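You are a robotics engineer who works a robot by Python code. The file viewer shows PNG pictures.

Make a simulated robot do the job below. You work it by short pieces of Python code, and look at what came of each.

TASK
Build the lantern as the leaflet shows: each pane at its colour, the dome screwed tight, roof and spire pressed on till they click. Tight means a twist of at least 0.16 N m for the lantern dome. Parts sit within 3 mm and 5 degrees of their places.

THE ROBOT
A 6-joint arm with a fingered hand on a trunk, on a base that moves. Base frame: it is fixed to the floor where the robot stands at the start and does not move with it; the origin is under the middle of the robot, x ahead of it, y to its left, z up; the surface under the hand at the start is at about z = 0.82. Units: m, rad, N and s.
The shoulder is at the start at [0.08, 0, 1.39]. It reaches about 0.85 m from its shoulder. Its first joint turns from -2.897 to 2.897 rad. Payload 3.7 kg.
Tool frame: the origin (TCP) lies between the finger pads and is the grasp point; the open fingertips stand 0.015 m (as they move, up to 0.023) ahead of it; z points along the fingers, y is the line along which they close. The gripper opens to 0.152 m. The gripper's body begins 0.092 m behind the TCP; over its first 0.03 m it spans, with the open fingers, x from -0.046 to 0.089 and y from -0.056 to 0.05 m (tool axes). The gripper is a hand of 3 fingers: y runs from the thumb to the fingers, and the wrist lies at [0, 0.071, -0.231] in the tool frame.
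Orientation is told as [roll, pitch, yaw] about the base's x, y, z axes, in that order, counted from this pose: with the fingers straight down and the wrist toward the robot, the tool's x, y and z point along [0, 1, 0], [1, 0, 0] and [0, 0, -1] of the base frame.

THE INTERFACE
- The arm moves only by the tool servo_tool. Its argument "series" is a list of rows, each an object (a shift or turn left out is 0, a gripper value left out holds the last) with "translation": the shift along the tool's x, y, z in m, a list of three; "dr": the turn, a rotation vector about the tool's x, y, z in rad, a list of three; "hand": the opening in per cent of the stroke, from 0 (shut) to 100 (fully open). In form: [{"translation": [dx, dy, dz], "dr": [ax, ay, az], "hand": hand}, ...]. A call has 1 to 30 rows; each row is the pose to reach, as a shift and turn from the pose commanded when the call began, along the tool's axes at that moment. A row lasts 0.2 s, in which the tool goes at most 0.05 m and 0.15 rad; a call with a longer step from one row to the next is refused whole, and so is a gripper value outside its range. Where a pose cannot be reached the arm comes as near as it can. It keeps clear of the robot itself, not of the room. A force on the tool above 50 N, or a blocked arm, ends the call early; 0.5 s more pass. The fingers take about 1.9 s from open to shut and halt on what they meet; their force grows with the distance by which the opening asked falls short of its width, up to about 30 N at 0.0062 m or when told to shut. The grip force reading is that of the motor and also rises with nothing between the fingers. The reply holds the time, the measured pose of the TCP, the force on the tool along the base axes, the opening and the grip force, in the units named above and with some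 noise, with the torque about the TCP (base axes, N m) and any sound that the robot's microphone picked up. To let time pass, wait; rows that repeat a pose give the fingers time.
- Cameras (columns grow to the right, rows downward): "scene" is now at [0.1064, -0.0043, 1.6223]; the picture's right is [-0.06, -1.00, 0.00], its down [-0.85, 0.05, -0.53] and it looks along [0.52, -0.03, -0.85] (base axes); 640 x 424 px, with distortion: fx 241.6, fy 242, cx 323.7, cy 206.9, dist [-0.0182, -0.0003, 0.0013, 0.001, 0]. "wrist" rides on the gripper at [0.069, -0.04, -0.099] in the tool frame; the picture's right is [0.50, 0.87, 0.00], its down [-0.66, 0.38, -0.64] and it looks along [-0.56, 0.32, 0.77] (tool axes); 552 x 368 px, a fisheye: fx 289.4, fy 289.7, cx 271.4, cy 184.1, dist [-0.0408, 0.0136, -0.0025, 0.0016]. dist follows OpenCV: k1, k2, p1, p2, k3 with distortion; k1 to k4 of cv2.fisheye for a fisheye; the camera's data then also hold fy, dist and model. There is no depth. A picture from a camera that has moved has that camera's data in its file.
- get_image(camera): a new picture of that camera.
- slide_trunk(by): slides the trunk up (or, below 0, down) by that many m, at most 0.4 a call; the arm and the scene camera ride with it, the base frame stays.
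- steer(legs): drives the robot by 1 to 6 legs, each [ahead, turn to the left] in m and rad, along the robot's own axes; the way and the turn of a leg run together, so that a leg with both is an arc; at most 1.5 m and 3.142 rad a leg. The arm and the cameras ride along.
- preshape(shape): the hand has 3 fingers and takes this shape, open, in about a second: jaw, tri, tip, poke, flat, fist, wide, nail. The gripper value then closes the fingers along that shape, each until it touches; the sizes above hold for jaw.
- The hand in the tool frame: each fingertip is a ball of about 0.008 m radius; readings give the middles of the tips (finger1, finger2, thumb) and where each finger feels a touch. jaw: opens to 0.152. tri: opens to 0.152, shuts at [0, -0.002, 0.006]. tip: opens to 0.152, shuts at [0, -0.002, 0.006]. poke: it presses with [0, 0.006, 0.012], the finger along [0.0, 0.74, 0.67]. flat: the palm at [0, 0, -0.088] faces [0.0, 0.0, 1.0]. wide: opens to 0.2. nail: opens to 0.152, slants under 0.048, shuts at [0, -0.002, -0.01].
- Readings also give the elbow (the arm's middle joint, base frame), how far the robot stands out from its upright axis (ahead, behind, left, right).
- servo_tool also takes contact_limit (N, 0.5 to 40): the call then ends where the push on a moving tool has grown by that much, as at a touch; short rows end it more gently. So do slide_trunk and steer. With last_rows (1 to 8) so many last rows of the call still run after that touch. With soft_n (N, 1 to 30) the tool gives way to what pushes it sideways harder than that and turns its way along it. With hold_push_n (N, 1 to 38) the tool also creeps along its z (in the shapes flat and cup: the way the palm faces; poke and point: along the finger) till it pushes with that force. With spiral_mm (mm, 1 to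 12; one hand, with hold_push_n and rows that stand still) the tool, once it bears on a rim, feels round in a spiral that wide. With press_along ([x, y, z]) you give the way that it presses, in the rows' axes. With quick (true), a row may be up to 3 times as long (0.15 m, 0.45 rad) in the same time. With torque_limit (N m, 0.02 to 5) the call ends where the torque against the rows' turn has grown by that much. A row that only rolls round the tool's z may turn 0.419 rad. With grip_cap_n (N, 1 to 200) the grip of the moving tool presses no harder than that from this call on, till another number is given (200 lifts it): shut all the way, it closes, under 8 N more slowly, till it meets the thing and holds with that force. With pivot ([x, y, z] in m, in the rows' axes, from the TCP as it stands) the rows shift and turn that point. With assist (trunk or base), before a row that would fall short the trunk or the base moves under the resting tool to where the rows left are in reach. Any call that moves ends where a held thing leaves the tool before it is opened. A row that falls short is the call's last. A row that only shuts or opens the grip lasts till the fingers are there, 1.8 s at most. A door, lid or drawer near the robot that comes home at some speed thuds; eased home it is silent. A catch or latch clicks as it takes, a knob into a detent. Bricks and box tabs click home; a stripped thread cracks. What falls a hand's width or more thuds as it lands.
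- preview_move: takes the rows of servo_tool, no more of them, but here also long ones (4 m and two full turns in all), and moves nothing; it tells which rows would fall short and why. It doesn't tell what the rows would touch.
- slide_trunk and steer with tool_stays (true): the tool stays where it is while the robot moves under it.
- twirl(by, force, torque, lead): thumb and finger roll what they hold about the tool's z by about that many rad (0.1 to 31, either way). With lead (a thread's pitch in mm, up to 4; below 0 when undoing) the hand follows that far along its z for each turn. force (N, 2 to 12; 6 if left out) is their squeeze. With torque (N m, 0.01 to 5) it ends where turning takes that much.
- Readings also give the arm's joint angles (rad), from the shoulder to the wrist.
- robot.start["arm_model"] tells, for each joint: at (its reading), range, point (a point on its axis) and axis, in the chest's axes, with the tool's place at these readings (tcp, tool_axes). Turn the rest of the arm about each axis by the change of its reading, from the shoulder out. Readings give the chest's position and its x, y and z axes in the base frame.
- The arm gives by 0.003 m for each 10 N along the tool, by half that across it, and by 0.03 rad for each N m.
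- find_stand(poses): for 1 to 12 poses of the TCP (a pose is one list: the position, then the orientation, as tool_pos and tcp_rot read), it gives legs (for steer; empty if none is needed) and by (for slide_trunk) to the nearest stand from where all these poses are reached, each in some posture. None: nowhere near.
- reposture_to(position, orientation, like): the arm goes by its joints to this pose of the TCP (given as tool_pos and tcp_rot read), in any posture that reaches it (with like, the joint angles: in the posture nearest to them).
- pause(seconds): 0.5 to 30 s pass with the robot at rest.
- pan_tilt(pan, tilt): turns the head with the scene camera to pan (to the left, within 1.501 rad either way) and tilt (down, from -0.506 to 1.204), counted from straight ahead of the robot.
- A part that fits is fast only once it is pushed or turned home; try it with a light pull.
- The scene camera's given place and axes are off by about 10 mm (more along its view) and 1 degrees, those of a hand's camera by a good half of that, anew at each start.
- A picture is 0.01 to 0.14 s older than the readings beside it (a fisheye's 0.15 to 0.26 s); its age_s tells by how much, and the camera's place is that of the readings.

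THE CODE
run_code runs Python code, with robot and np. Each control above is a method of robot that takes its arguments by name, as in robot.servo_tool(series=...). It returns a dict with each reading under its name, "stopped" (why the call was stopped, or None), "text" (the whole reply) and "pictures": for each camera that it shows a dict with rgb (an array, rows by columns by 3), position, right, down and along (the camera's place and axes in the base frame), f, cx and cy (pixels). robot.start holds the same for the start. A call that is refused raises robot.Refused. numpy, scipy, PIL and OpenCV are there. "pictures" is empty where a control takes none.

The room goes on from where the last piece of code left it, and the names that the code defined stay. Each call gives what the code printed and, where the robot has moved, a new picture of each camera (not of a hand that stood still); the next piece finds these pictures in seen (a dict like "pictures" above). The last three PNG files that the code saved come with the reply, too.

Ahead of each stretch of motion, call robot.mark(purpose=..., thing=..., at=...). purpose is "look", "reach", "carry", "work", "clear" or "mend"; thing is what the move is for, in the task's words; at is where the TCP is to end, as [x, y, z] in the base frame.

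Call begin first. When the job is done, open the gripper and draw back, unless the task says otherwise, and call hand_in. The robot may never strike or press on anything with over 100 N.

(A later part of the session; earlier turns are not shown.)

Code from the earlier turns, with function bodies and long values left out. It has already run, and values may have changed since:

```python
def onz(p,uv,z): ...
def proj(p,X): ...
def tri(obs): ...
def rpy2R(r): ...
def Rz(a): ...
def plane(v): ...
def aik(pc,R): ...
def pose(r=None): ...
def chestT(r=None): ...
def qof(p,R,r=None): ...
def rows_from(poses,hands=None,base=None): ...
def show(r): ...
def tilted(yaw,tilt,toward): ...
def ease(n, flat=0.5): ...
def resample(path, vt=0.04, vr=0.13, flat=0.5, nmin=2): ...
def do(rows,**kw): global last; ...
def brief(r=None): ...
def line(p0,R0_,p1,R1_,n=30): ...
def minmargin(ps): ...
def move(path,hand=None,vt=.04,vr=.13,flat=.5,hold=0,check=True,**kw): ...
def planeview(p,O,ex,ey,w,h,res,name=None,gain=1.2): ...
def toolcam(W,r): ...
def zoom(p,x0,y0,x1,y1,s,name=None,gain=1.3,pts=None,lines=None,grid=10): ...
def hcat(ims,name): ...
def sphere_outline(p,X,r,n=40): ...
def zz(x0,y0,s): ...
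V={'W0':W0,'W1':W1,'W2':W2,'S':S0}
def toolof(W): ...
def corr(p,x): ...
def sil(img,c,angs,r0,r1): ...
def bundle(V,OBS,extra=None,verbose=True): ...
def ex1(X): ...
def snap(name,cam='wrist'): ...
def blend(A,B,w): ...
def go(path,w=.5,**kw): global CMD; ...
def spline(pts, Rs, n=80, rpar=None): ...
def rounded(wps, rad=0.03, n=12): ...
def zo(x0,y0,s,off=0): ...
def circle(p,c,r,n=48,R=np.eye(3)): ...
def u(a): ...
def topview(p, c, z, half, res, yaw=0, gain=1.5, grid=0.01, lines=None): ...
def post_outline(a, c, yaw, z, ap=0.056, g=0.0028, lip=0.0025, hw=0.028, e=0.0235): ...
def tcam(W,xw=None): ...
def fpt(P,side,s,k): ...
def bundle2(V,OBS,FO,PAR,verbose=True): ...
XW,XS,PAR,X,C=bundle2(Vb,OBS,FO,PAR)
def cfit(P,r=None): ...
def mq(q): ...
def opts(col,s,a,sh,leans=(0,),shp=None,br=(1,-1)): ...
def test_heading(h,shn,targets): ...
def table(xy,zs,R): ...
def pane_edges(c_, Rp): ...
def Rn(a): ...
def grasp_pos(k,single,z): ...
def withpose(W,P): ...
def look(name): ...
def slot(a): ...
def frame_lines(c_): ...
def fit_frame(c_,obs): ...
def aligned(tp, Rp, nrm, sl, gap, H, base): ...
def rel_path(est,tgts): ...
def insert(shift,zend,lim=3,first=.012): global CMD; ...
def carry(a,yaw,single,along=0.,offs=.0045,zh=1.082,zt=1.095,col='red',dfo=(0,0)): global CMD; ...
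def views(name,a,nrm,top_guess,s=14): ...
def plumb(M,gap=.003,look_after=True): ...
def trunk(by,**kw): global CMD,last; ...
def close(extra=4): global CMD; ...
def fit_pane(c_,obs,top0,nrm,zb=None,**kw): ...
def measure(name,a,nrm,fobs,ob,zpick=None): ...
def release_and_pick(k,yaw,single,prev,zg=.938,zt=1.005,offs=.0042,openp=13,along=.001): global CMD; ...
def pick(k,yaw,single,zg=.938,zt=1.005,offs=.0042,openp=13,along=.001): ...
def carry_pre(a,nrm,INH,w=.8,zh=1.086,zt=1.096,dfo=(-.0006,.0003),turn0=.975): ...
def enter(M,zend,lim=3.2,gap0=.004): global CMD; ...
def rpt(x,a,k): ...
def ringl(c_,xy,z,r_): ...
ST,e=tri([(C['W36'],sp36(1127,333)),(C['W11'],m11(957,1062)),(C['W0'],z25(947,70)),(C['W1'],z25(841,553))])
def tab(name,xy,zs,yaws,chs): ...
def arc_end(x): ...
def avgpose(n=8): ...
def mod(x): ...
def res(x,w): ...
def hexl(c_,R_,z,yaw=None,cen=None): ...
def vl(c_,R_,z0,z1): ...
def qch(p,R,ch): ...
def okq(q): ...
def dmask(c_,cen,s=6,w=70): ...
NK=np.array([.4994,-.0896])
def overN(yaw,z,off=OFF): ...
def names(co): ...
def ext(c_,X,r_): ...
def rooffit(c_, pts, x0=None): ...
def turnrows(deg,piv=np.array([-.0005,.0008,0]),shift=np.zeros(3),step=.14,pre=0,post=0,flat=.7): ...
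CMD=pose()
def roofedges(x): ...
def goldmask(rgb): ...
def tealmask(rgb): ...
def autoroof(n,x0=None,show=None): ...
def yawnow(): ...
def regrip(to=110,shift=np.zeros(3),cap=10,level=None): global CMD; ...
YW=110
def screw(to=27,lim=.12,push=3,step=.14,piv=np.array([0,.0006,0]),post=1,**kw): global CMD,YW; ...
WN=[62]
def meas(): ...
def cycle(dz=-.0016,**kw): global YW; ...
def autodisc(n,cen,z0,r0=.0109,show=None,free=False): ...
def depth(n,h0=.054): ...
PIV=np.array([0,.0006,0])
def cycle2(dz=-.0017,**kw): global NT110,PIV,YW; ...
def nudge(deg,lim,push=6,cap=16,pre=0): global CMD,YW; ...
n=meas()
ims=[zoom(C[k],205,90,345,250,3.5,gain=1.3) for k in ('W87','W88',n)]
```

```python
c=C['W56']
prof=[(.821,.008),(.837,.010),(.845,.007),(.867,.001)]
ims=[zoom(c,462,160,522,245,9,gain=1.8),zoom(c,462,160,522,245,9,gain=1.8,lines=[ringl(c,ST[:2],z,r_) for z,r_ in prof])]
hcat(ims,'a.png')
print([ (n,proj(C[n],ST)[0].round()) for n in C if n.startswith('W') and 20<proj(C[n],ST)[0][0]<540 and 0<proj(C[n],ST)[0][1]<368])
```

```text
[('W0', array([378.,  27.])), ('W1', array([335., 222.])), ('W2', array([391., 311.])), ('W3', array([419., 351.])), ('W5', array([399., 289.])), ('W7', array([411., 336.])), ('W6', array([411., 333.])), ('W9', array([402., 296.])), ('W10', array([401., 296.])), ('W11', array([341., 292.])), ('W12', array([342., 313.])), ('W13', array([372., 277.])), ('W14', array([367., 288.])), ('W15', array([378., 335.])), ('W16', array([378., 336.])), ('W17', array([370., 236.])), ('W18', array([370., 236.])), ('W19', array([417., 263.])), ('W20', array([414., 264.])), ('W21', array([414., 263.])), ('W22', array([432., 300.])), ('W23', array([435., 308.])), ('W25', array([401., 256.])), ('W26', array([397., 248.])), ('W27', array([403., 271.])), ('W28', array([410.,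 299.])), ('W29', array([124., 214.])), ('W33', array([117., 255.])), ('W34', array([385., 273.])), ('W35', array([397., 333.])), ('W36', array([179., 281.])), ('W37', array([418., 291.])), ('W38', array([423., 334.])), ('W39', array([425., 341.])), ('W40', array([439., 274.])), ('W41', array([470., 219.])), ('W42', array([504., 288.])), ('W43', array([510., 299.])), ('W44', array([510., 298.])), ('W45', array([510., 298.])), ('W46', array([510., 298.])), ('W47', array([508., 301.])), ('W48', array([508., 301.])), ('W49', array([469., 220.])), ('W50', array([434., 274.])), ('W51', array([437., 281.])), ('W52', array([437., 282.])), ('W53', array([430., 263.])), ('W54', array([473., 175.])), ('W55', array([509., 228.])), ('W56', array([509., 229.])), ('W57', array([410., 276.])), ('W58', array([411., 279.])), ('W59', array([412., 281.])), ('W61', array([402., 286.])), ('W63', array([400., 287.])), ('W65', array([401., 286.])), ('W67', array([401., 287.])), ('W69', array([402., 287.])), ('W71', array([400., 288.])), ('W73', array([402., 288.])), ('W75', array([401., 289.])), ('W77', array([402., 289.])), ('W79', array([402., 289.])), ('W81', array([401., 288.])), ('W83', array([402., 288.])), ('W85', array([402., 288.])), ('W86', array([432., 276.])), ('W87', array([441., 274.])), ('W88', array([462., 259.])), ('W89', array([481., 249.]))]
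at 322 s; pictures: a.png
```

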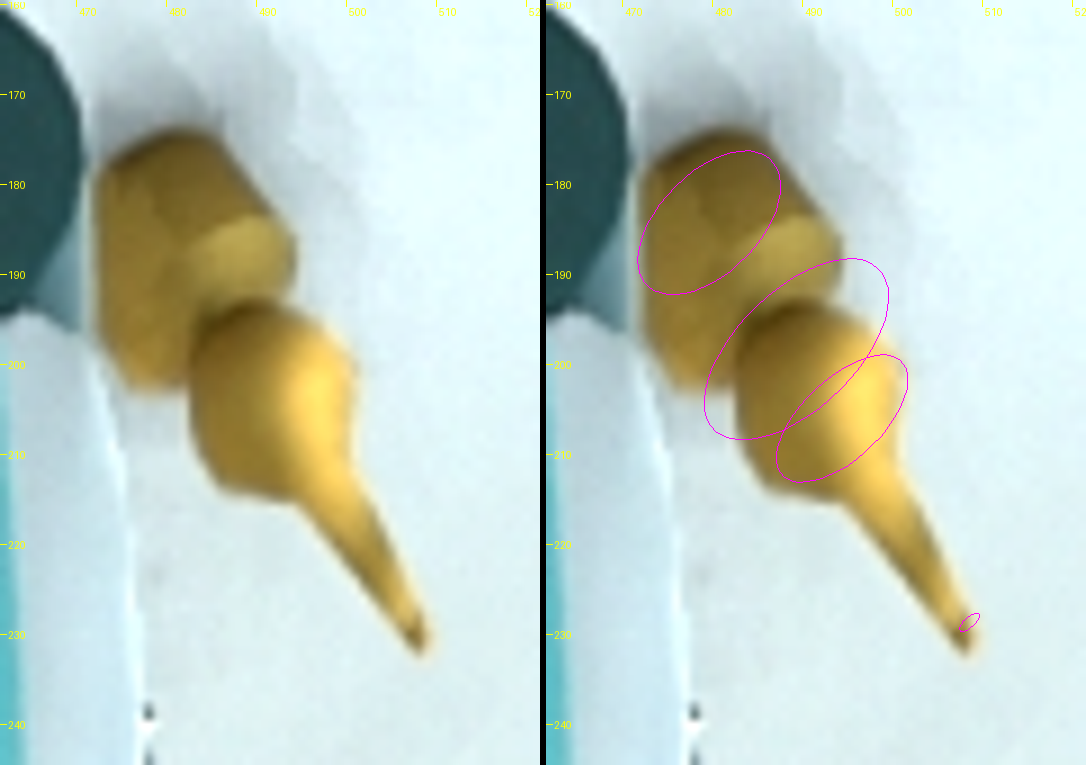

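```python
for y in (80,90,100,110,120,140): print(y,qch(np.array([.564,.424,.842]),rpy2R([0,0,np.radians(y)]),1.473),qch(np.array([.564,.424,.92]),rpy2R([0,0,np.radians(y)]),1.473))
for y in (70,80,90,100): print(y,qch(np.array([.4994,-.0896,1.10]),rpy2R([0,0,np.radians(y)]),1.473))
ims=[]
for n in ('W29','W36','W1'):
    uv=proj(C[n],ST)[0].astype(int);x0=int(np.clip(uv[0]-70,0,412));y0=int(np.clip(uv[1]-60,0,228))
    ims.append(zoom(C[n],x0,y0,x0+140,y0+140,3.5,gain=1.4,lines=[ringl(C[n],ST[:2],.821,r_) for r_ in (.03,.06,.09)],grid=20))
hcat(ims,'a.png')
```

```text
80 [ 0.021   0.2909  0.      1.09   -0.5587 -1.8052 -0.9451] [ 0.0211  0.2483  0.      1.4537 -0.6286 -2.0722 -1.1372]
90 [ 0.0036  0.2534  0.      1.1462 -0.615  -1.735  -1.087 ] [ 0.0037  0.2161  0.      1.4996 -0.6724 -1.9887 -1.2846]
100 [-0.0095  0.2142  0.      1.203  -0.6584 -1.6542 -1.2265] [-0.0094  0.1817  0.      1.5474 -0.6994 -1.8977 -1.4261]
110 [-0.0177  0.1742  0.      1.2589 -0.6877 -1.5637 -1.3651] [-0.0175  0.1458  0.      1.5955 -0.7101 -1.8004 -1.5643]
120 [-0.0201  0.1343  0.      1.3124 -0.7022 -1.4647 -1.505 ] [-0.02    0.1094  0.      1.6428 -0.7044 -1.6983 -1.7022]
140 [-0.005   0.059   0.      1.4078 -0.6797 -1.2476 -1.8027] [-0.0048  0.0389  0.      1.7295 -0.6411 -1.4864 -1.9912]
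70 [ 1.36    0.5821  0.      1.6065 -0.6012 -1.7531 -2.3427]
80 [ 1.3761  0.556   0.      1.6565 -0.5106 -1.6921 -2.4877]
90 [ 1.3966  0.5344  0.      1.6976 -0.4062 -1.6409 -2.6359]
100 [ 1.421   0.518   0.      1.7287 -0.2903 -1.6014 -2.7877]
at 322 s; pictures: a.png
```

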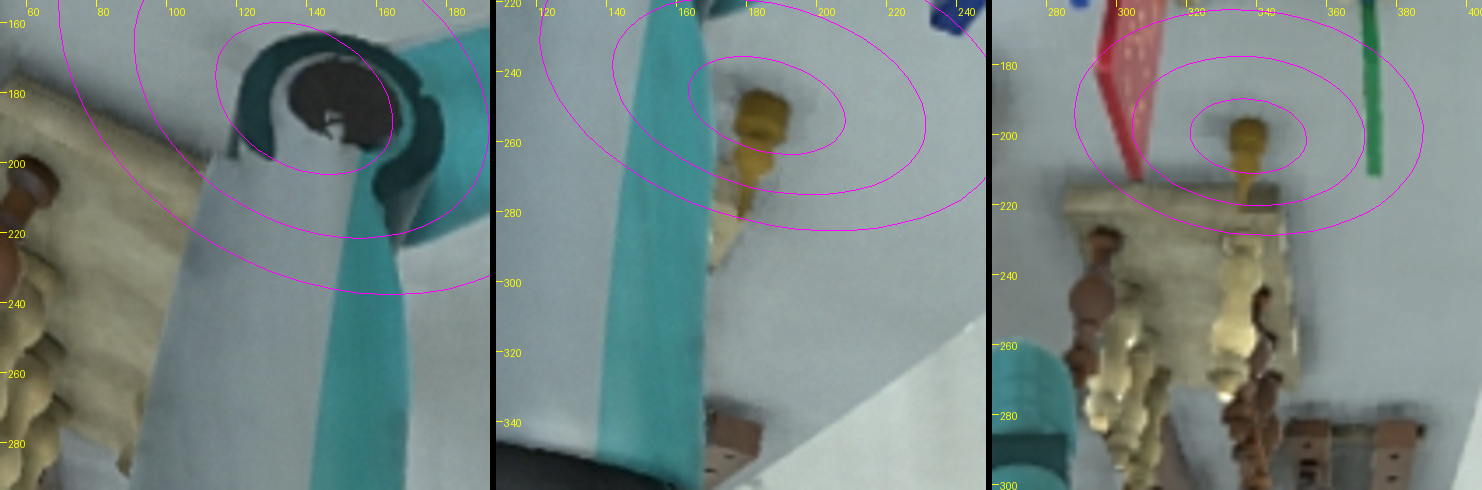

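```python
print('spindle foot',onz(C['W1'],np.array([335,228.]),.833),'top',onz(C['W1'],np.array([331,270.]),.93))
p0,Rn_=pose();p0=np.array([.5002,-.0913,1.0318]);Rc_=rpy2R(np.radians([-.05,.45,88.6]))
Ru=rpy2R([0,0,np.radians(95)]);pU=np.array([.4996,-.0902,1.098])
robot.mark(purpose='clear',thing='dome',at=pU.tolist())
ps=[(p0+[0,0,.003],Rc_),(p0+[0,0,.0035],Rc_)]+[blend((p0+[0,0,.0035],Rc_),(pU,Ru),s_) for s_ in (.06,.28,.6,.88,1,1,1)]
r=do(rows_from(ps,[46,46,46,46,46,46,46,46,46],base=(p0,Rc_)));brief(r);CMD=blend((pU,Ru),pose(),.5)
n=meas();c=C[n]
zoom(c,200,40,350,190,7,'a.png',gain=1.3,lines=[ringl(c,NK,1.060,.0109),ringl(c,NK,1.068,.002)])
```

```text
spindle foot [0.5858 0.4911 0.833 ] top [0.5786 0.4782 0.93  ]
t 323.9 stop None pos [ 0.4995 -0.0913  1.0993] rpy [-0.17  0.23 94.54] F [-0.1, -0.3, -0.3] T [0.01, 0.01, -0.01] w 0.0703 g 0.0 
  q [1.408, 0.52, 0.0, 1.721, -0.356, -1.618, -2.704] chest [0.1638, 0.2848, 1.4732] {'mean force': [-0.15, -0.04, -0.23], "joints allow a turn about the tool's z of": [0.873, -0.349]}
W90 roof [ 0.5006 -0.0897  0.9731 -9.0494] n 82 rms 0.16 neck top in tool [-1.02  1.33 85.76]
at 324 s; pictures: scene, wrist, a.png
```

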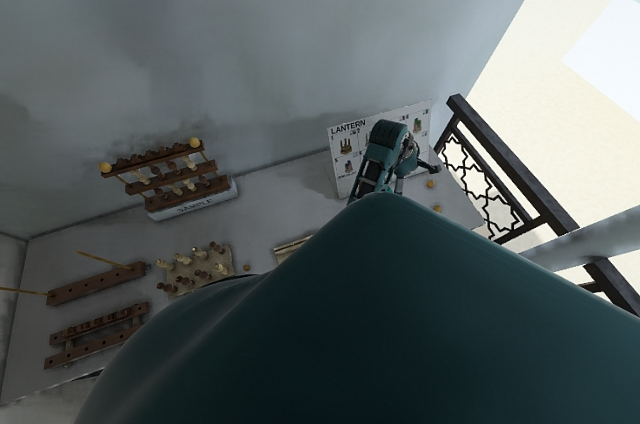

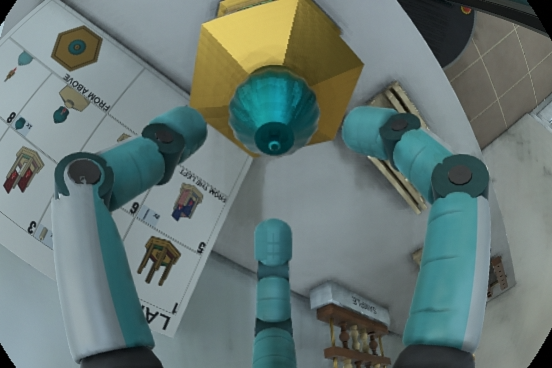

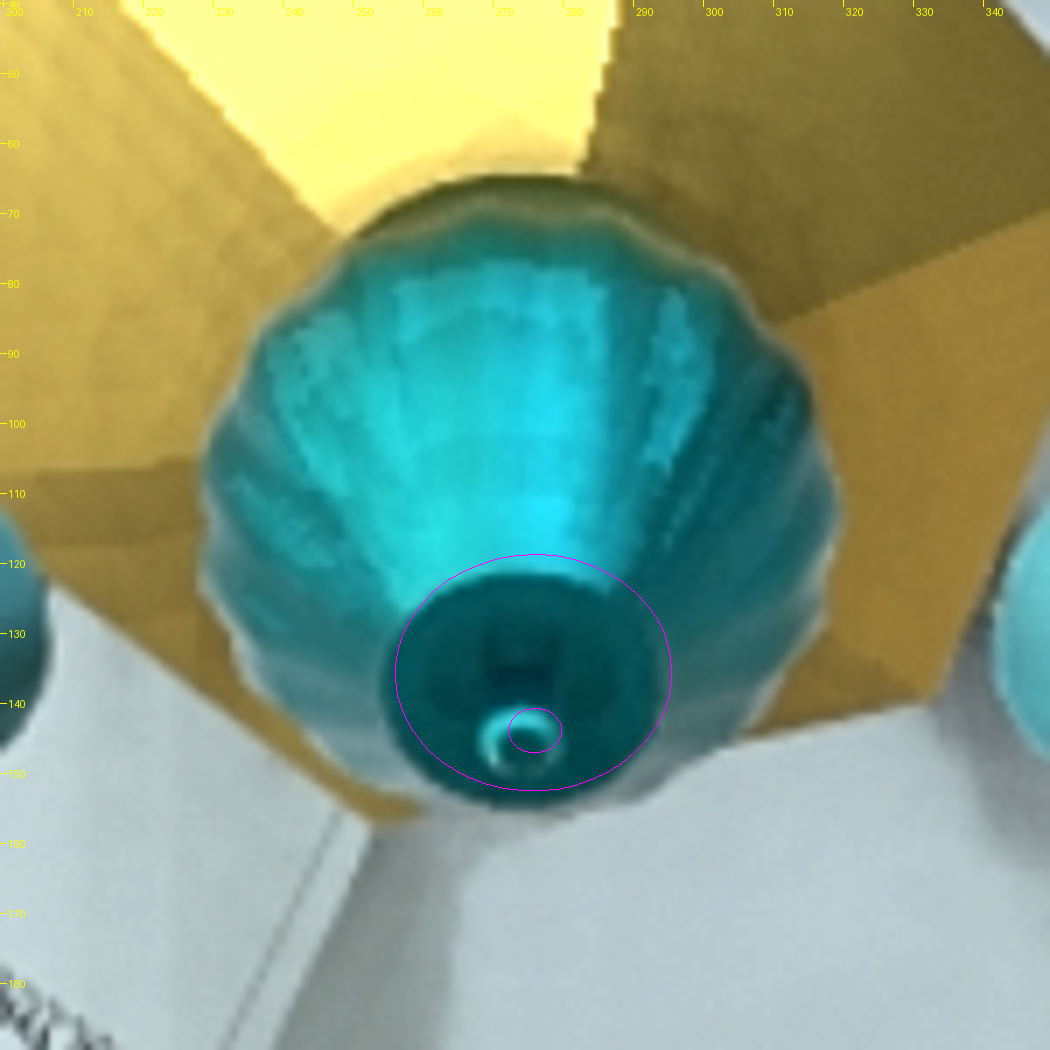

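```python
Rs=rpy2R([0,0,np.radians(172)]);pH=np.array([.5638,.4235,.892])
pa=np.array([.53,.0,1.098]);pb=np.array([.565,.385,.985])
path=rounded([CMD,(pa,blend(CMD,(pa,Rs),.17)[1]),(pb,blend(CMD,(pb,Rs),.95)[1]),(pH,Rs)],rad=[.05,.06])
print(minmargin(path),qch(np.array([.564,.424,.838]),Rs,1.473))
robot.mark(purpose='reach',thing='spire',at=[.564,.424,.84])
r=go(path,vt=.045,hold=2,hand=lambda s:46-18*np.clip((s-.25)/.5,0,1))
c=look('W91')
zoom(c,220,70,330,180,9,'a.png',gain=1.5,lines=[ringl(c,ST[:2],.821,.0095),ringl(c,ST[:2],.867,.001)])
```

```text
{'q4': (np.float64(1.71), np.float64(2.22)), 'q6': np.float64(-1.7), 'q7': (np.float64(-2.83), np.float64(-2.52))} [ 0.0793 -0.0268  0.      1.4922 -0.4427 -0.8933 -2.4174]
t 327.8 stop None pos [0.5639 0.4253 0.8926] rpy [  0.    -0.11 171.72] F [-0.3, 0.0, 0.3] T [0.02, 0.01, 0.0] w 0.0428 g 0.1 
  q [0.073, -0.045, 0.0, 1.724, -0.391, -1.094, -2.508] chest [0.1638, 0.2851, 1.4732] {'mean force': [0.36, -0.09, -0.24], "joints allow a turn about the tool's z of": [1.571, -0.349]}
   err mm [0.1 1.8 0.6] deg [ 0.02  0.11 -0.28]
at 328 s; pictures: scene, wrist, a.png
```

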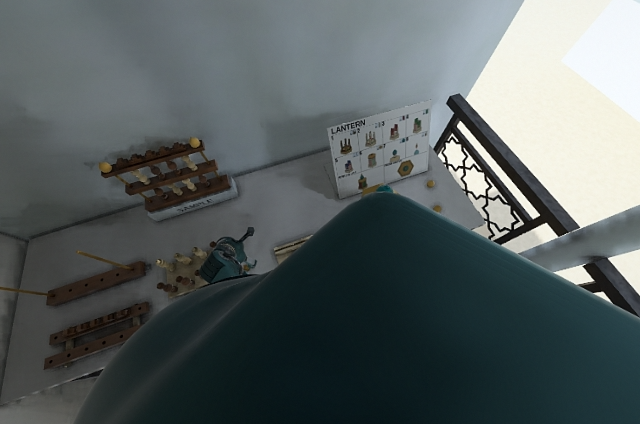

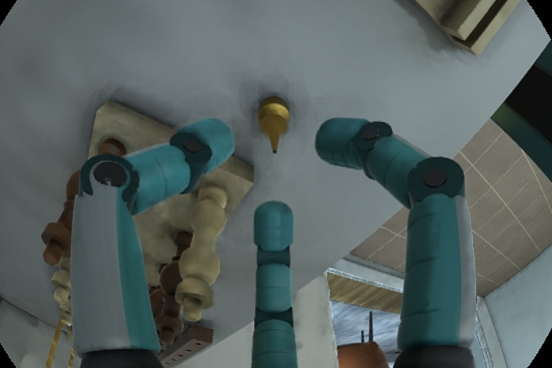

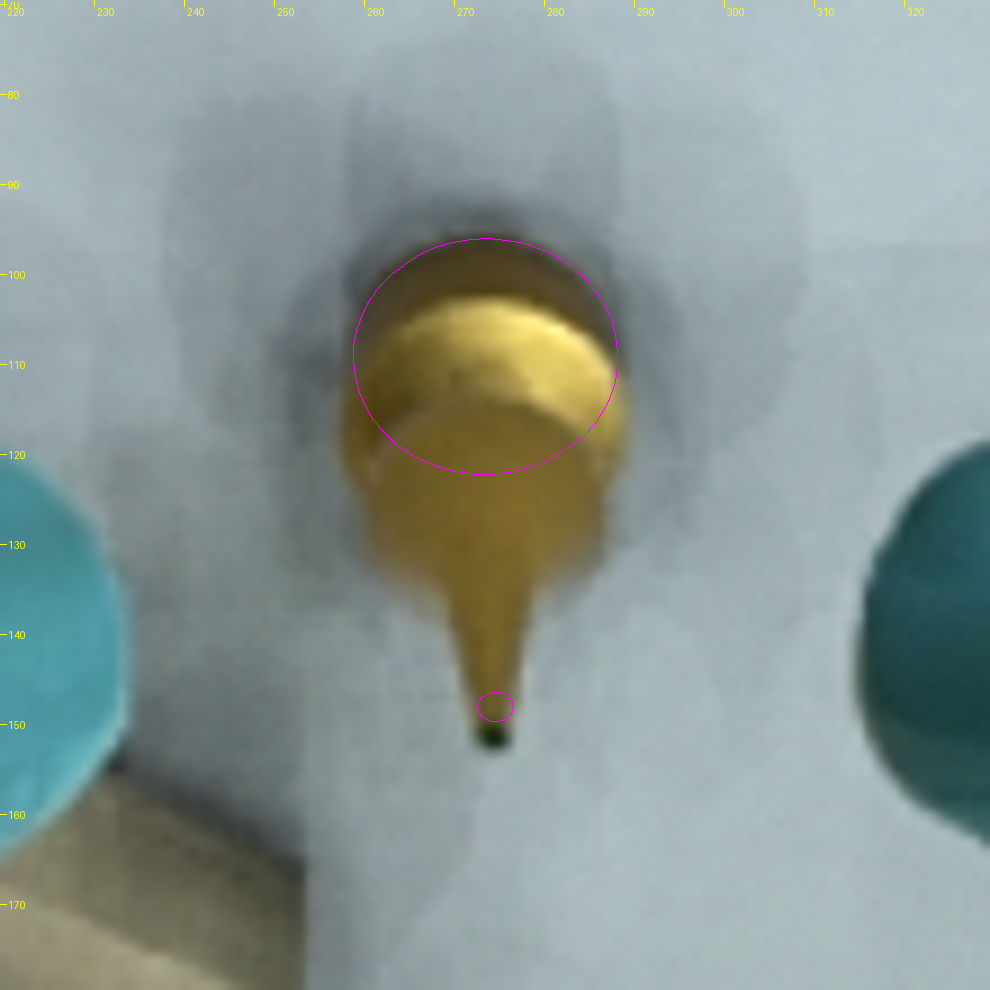

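```python
c=C['W91']
print('tip',tri([(C['W91'],np.array([274.3,151.3])),(C['W56'],np.array([507.6,230.7]))]))
print('spindle top',tri([(C['W91'],np.array([192,306.])),(C['W1'],np.array([331,270.]))]),'foot',onz(c,np.array([212,197.]),.833))
sc=np.array([.5638,.4244])
prof=[(.821,.0098),(.830,.0098),(.834,.005),(.838,.0075),(.841,.008),(.844,.007),(.849,.003),(.869,.001)]
ims=[zoom(C['W56'],462,160,522,245,9,gain=1.8,lines=[ringl(C['W56'],sc,z,r_) for z,r_ in prof]),zoom(c,244,85,304,170,9,gain=1.8,lines=[ringl(c,sc,z,r_) for z,r_ in prof])]
hcat(ims,'a.png')
ims=[]
for n in ('W36','W44','W48'):
    uv=proj(C[n],np.r_[sc,.845])[0].astype(int)
    ims.append(zoom(C[n],uv[0]-22,uv[1]-28,uv[0]+22,uv[1]+28,10,gain=1.8,lines=[proj(C[n],[np.r_[sc+.012*u(a),z] for a in (0,)]+[np.r_[sc,z]]) for z in (.821,.831,.841,.851)],grid=0))
hcat(ims,'b.png')
```

```text
tip (array([0.5633, 0.4267, 0.8667]), [[-0.5, 0.3], [0.3, -0.4]])
spindle top (array([0.5828, 0.4912, 0.926 ]), [[1.0, -3.6], [-0.1, 1.1]]) foot [0.5819 0.5025 0.833 ]
at 328 s; pictures: a.png, b.png
```

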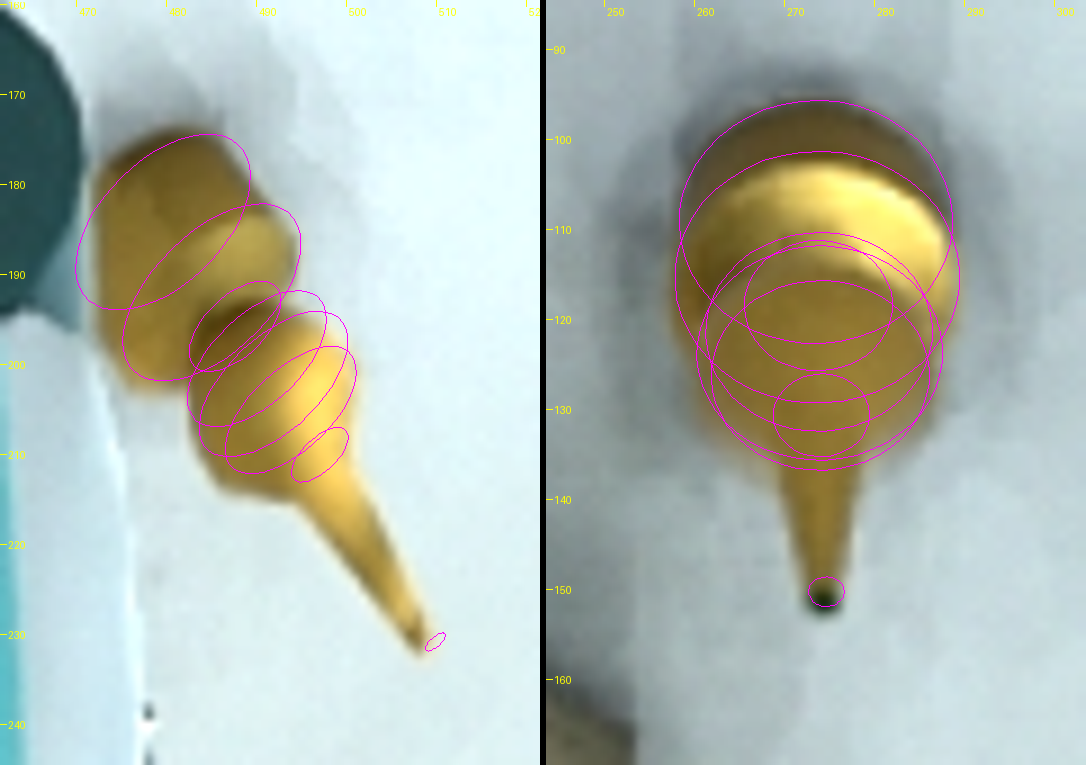

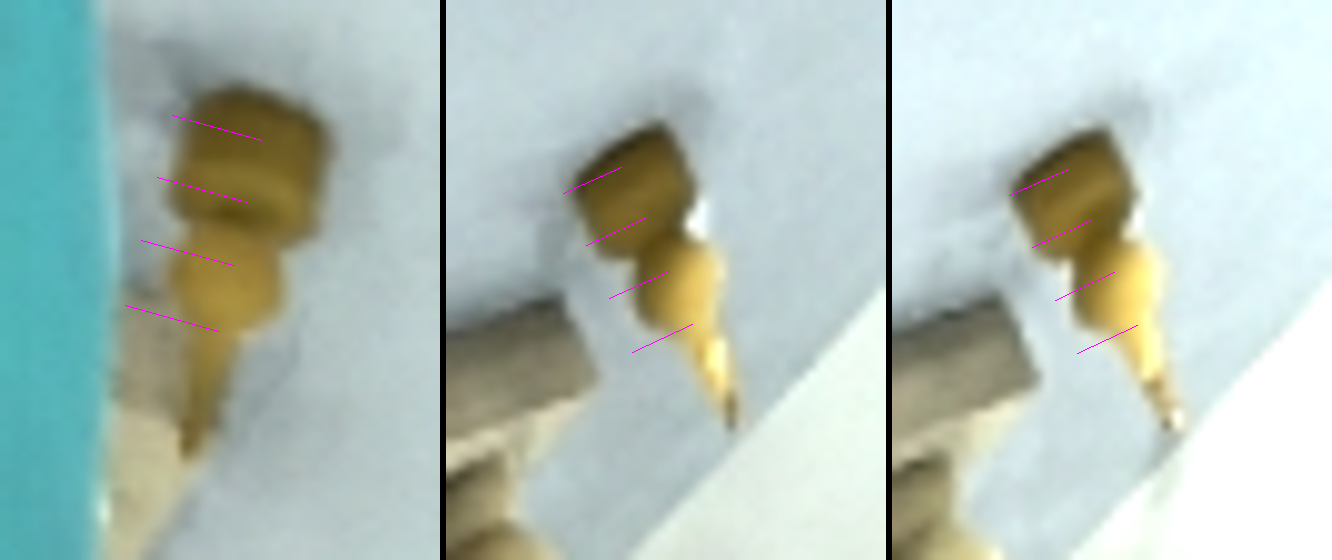

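```python
sc=np.array([.5638,.4247])
pG=np.r_[sc-(Rs@np.array([0,.0005,0]))[:2],.8440]
r=go(line(*CMD,pG,Rs),vt=.02,hold=2,hand=lambda s:28-7*np.clip(s*1.5,0,1));print(r['fingertips'])
c=look('W92')
prof=[(.821,.0098),(.8315,.0098),(.843,.0076),(.868,.001)]
ft=np.array(r['fingertips']);tp,tR=toolof(V['W92']);print(tp)
zoom(c,210,110,340,240,8,'a.png',gain=1.5,lines=[ringl(c,sc,z,r_) for z,r_ in prof])
```

```text
t 329.4 stop None pos [0.5651 0.4249 0.8437] rpy [  0.06  -0.11 172.12] F [0.2, 0.5, -0.5] T [0.0, 0.01, 0.01] w 0.0333 g 0.0 
  q [0.075, -0.028, 0.0, 1.52, -0.431, -0.92, -2.433] chest [0.1638, 0.2851, 1.4732] {'mean force': [-0.18, 0.14, 0.37], "joints allow a turn about the tool's z of": [5.76, -0.349]}
   err mm [ 0.8  0.3 -0.3] deg [-0.04  0.12  0.12]
[[0.0204, 0.0119, 0.0061], [-0.0202, 0.0111, 0.0052], [-0.0007, -0.0254, 0.0061]]
[0.565  0.4249 0.8437]
at 329 s; pictures: scene, wrist, a.png
```

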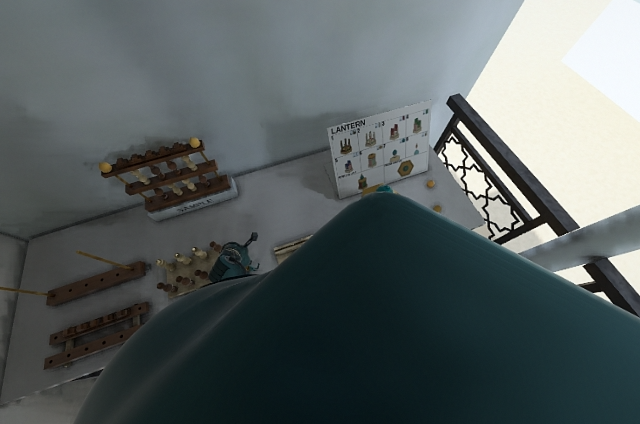

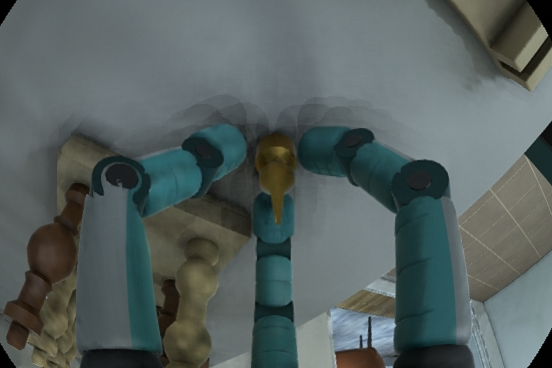

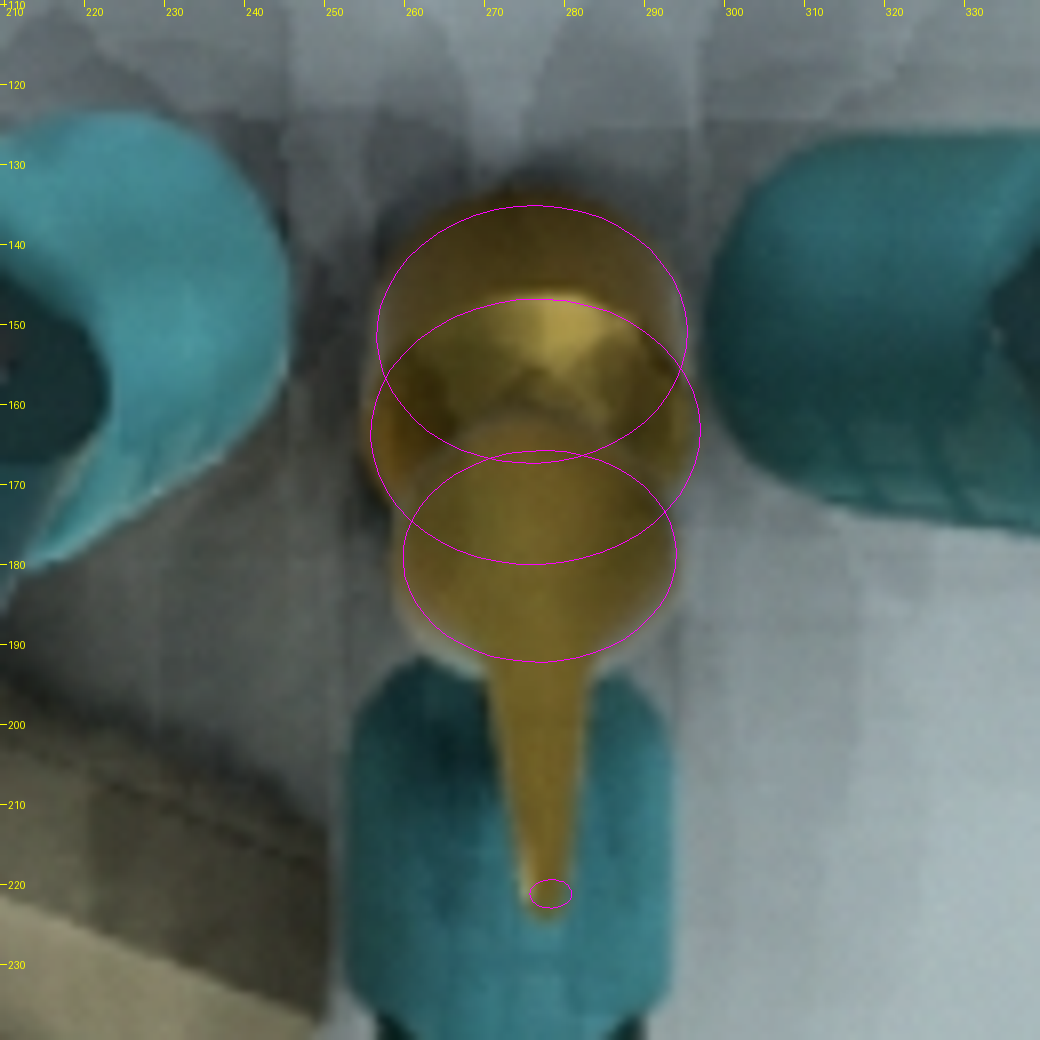

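```python
p0,R=CMD;p1=p0+R@np.array([.0002,.0003,0])
r=do(rows_from([(p1,R)]*6,[0]*6,base=CMD),grip_cap_n=7);brief(r);print(r['fingertips']);CMD=blend((p1,R),pose(),.3)
c=look('W93')
zoom(c,210,110,340,240,8,'a.png',gain=1.5,lines=[ringl(c,sc,z,r_) for z,r_ in prof])
```

```text
t 331.5 stop None pos [0.565  0.4248 0.8437] rpy [  0.06  -0.11 172.  ] F [-1.5, -0.5, 0.0] T [0.02, -0.03, 0.0] w 0.0115 g 7.2 
  q [0.075, -0.028, 0.0, 1.52, -0.431, -0.92, -2.431] chest [0.1638, 0.2851, 1.4732] {'mean force': [-0.09, -0.03, 0.33], 'touch': [[0.0069, 0.0049, 0.0066], [-0.0066, 0.0035, 0.0064], [0.002, -0.0062, 0.0043]], "joints allow a turn about the tool's z of": [5.76, -0.349]}
[[0.0117, 0.0075, 0.0063], [-0.0113, 0.0077, 0.0055], [-0.0002, -0.0128, 0.0053]]
at 332 s; pictures: scene, wrist, a.png
```

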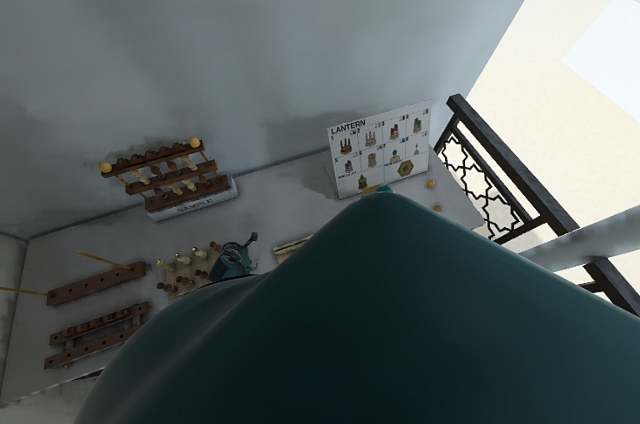

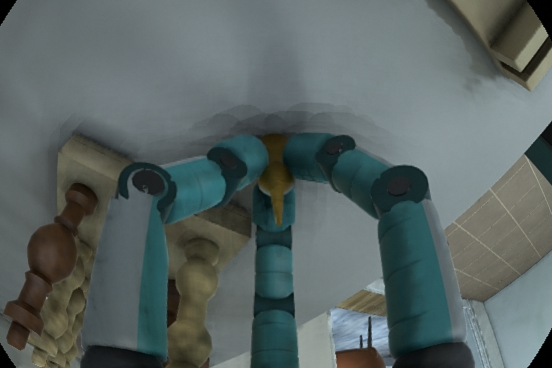

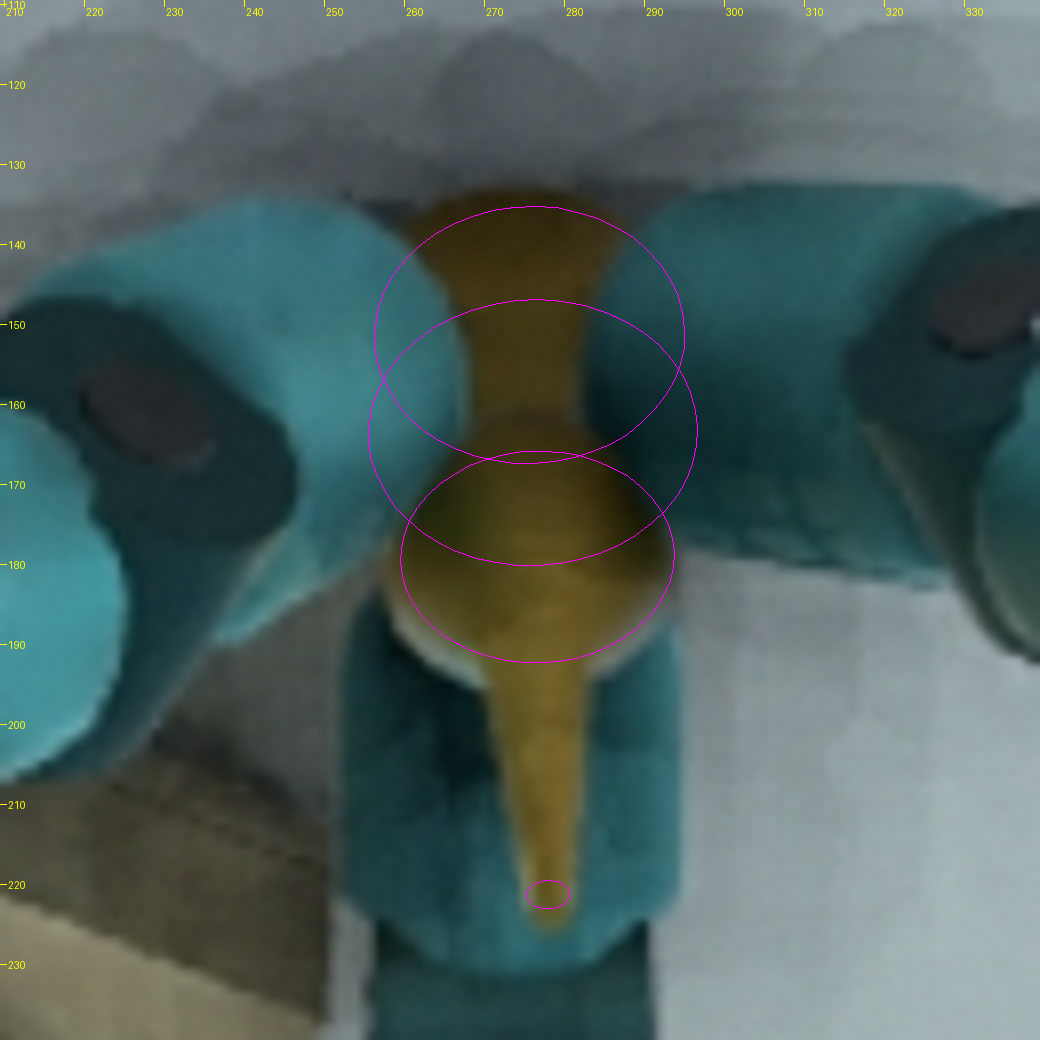

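```python
NK=np.array([.5002,-.0896])
pE,Re=overN(97,1.099,off=np.array([.0001,.0008,0]));pS,RS=CMD
pa=pS+[0,-.004,.085];pb=np.array([.525,.02,1.112])
path=rounded([CMD,(pa,RS),(pb,blend((pS,RS),(pS,Re),.8)[1]),(pE+[0,0,.014],Re),(pE,Re)],rad=[.05,.05,.01])
print(minmargin(path))
robot.mark(purpose='carry',thing='spire',at=[pE[0],pE[1],1.084])
r=go(path,vt=.04,hold=3,grip_cap_n=12);print(r['fingertips'])
WN[0]=93;n=meas();c=C[n];tp,tR=toolof(V[n])
zoom(c,210,90,340,240,7,'a.png',gain=1.5,lines=[ringl(c,NK,1.0612,.0109),ringl(c,NK,1.069,.003)]+[ringl(c,NK,z-.8437+tp[2],r_) for z,r_ in prof])
```

```text
{'q4': (np.float64(1.52), np.float64(2.21)), 'q6': np.float64(-1.76), 'q7': (np.float64(-2.85), np.float64(-2.43))}
t 336.4 stop None pos [ 0.4993 -0.0903  1.098 ] rpy [-0.06 -0.46 97.  ] F [0.1, 0.4, -0.4] T [-0.02, 0.0, -0.02] w 0.0114 g 12.4 
  q [1.417, 0.524, 0.0, 1.716, -0.319, -1.613, -2.742] chest [0.1639, 0.2847, 1.4732] {'mean force': [-0.22, 0.05, -0.6], 'touch': [[0.0052, 0.0048, 0.0056], [-0.007, 0.003, 0.0061], [0.0005, -0.0072, 0.0054]], "joints allow a turn about the tool's z of": [1.047, -0.175]}
   err mm [-1.1  0.1 -1. ] deg [ 0.46 -0.    0.  ]
[[0.0107, 0.0062, 0.0064], [-0.0111, 0.0058, 0.006], [0.0001, -0.0121, 0.0054]]
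W94 roof [ 0.4997 -0.0895  0.9725 -9.2061] n 91 rms 0.24 neck top in tool [-0.17  0.55 85.71]
at 336 s; pictures: scene, wrist, a.png
```

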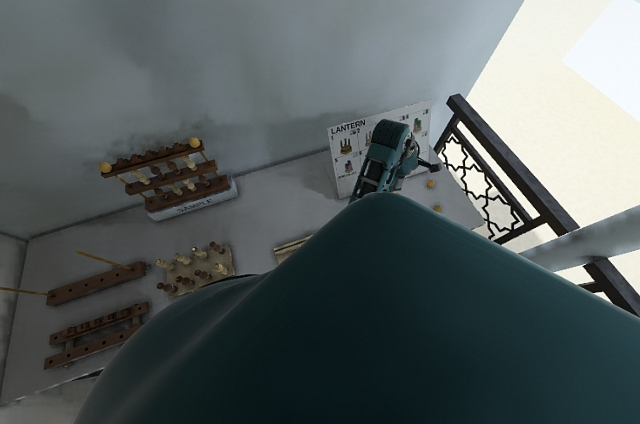

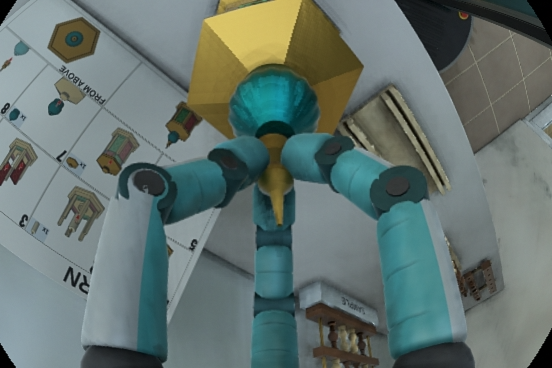

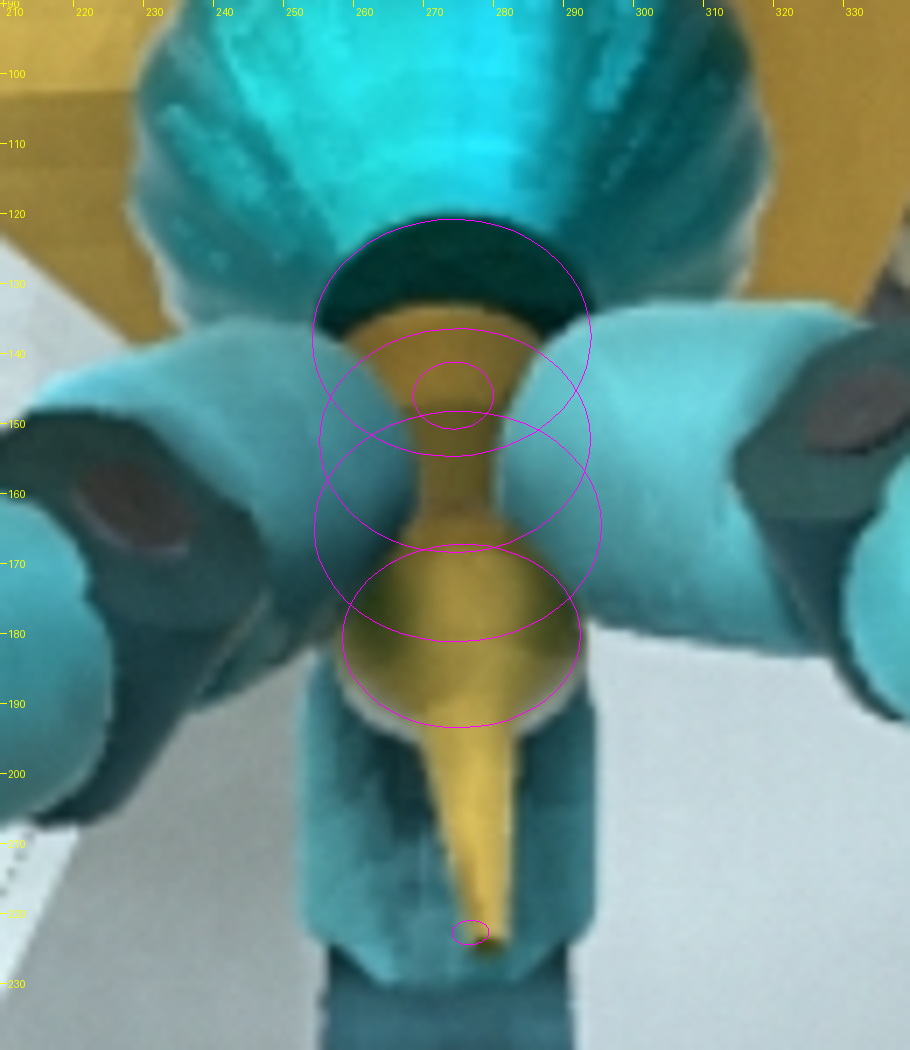

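```python
r=insert(np.array([.0004,.0008,0]),1.076,lim=4,first=.04)
n=meas();c=C[n];tp,tR=toolof(V[n])
zoom(c,210,90,340,240,7,'a.png',gain=1.5,lines=[ringl(c,NK,1.0612,.0109)])
```

```text
t 338.2 stop stopped in row 6: the force on the tool changed by as much as was asked; the commanded pose now lies on the row's line, as far along as the tool got pos [ 0.4995 -0.0897  1.086 ] rpy [-0.06 -0.52 97.  ] F [-1.5, 0.2, -0.5] T [0.08, 0.04, 0.0] w 0.0117 g 11.4 
  q [1.417, 0.506, 0.0, 1.698, -0.319, -1.58, -2.73] chest [0.1636, 0.285, 1.4732] {'touch': [[0.0074, 0.0051, 0.0058], [-0.0078, 0.0028, 0.0057], [0.0009, -0.0062, 0.004]], "joints allow a turn about the tool's z of": [1.047, -0.175], 'heard': 'snap', 'stopped in row 6': "the force on the tool changed by as much as was asked; the commanded pose now lies on the row's line, as far along as the tool got"}
[[0.0107, 0.0062, 0.0064], [-0.0111, 0.0058, 0.006], [0.0001, -0.0121, 0.0054]]
W95 roof [ 0.5004 -0.0895  0.9725 -9.2203] n 93 rms 0.29 neck top in tool [-0.63 -0.24 73.56]
at 338 s; pictures: scene, wrist, a.png
```

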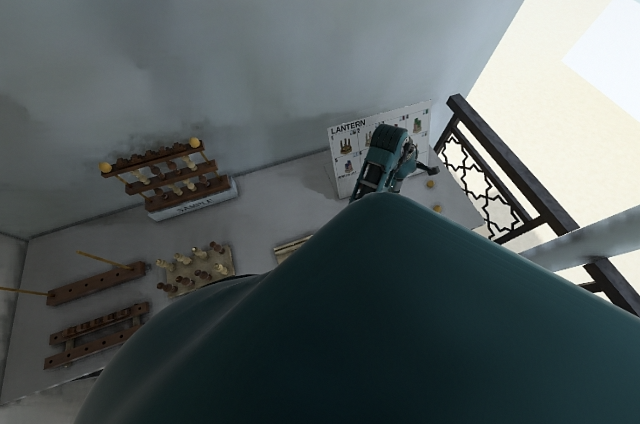

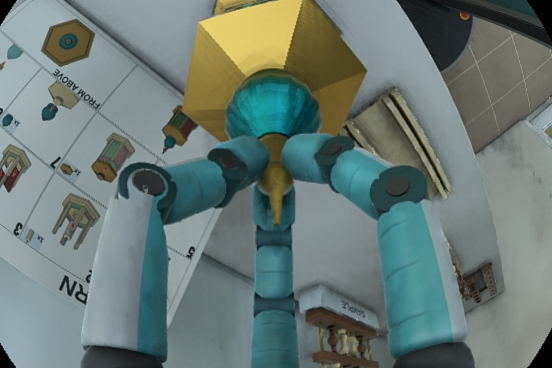

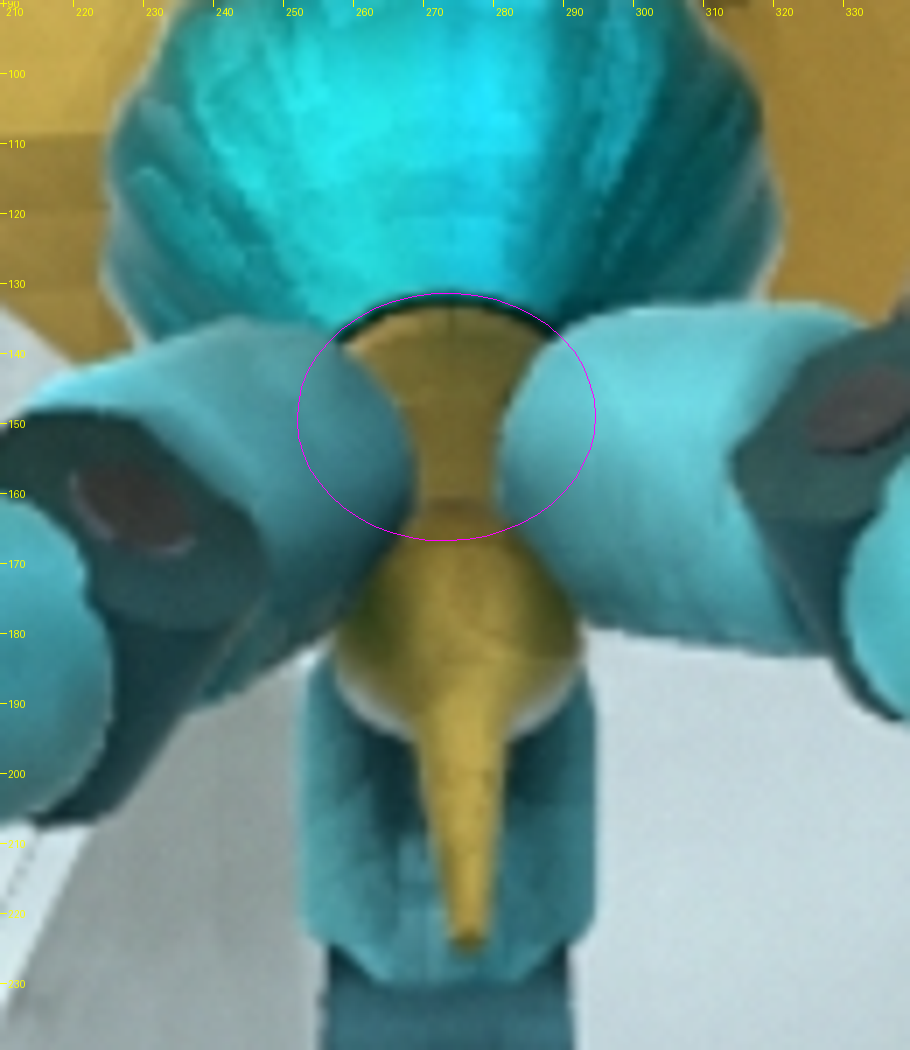

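```python
p0,R=CMD
pF=np.array([.385,-.16,1.14]);RF_=rpy2R([0,0,np.radians(85)])
robot.mark(purpose='clear',thing='spire',at=pF.tolist())
path=rounded([(p0,R),(p0+[0,0,.066],R),(pF,RF_)],rad=.018)
print(minmargin(path))
ps=[(p0,R)]*2+resample(path,.025,.13,.5)+[(pF,RF_)]*2
rows=rows_from(ps,[35,55]+[70]*(len(ps)-2),base=CMD)
pv=robot.preview_move(series=rows)['text'];print(len(rows),pv[:100]);assert 'every row is in reach' in pv
r=do(rows);brief(r);CMD=blend((pF,RF_),pose(),.5)
c=look('W96')
zoom(c,160,20,400,290,4,'a.png',gain=1.3,grid=20)
```

```text
{'q4': (np.float64(1.69), np.float64(1.78)), 'q6': np.float64(-1.76), 'q7': (np.float64(-2.82), np.float64(-2.73))}
14 every row is in reach
fingertips at the last pose, as now bent (base frame): [[0.374, -0.153, 1.134]
t 342.5 stop None pos [ 0.3836 -0.161   1.1406] rpy [-0.23  0.23 84.68] F [0.5, 0.0, -0.8] T [0.02, 0.0, 0.0] w 0.1023 g 0.1 
  q [1.696, 0.616, 0.0, 1.721, -0.284, -1.679, -2.819] chest [0.164, 0.2849, 1.4732] {'mean force': [-0.4, -0.12, 0.29], "joints allow a turn about the tool's z of": [0.873, -0.175]}
at 343 s; pictures: scene, wrist, a.png
```

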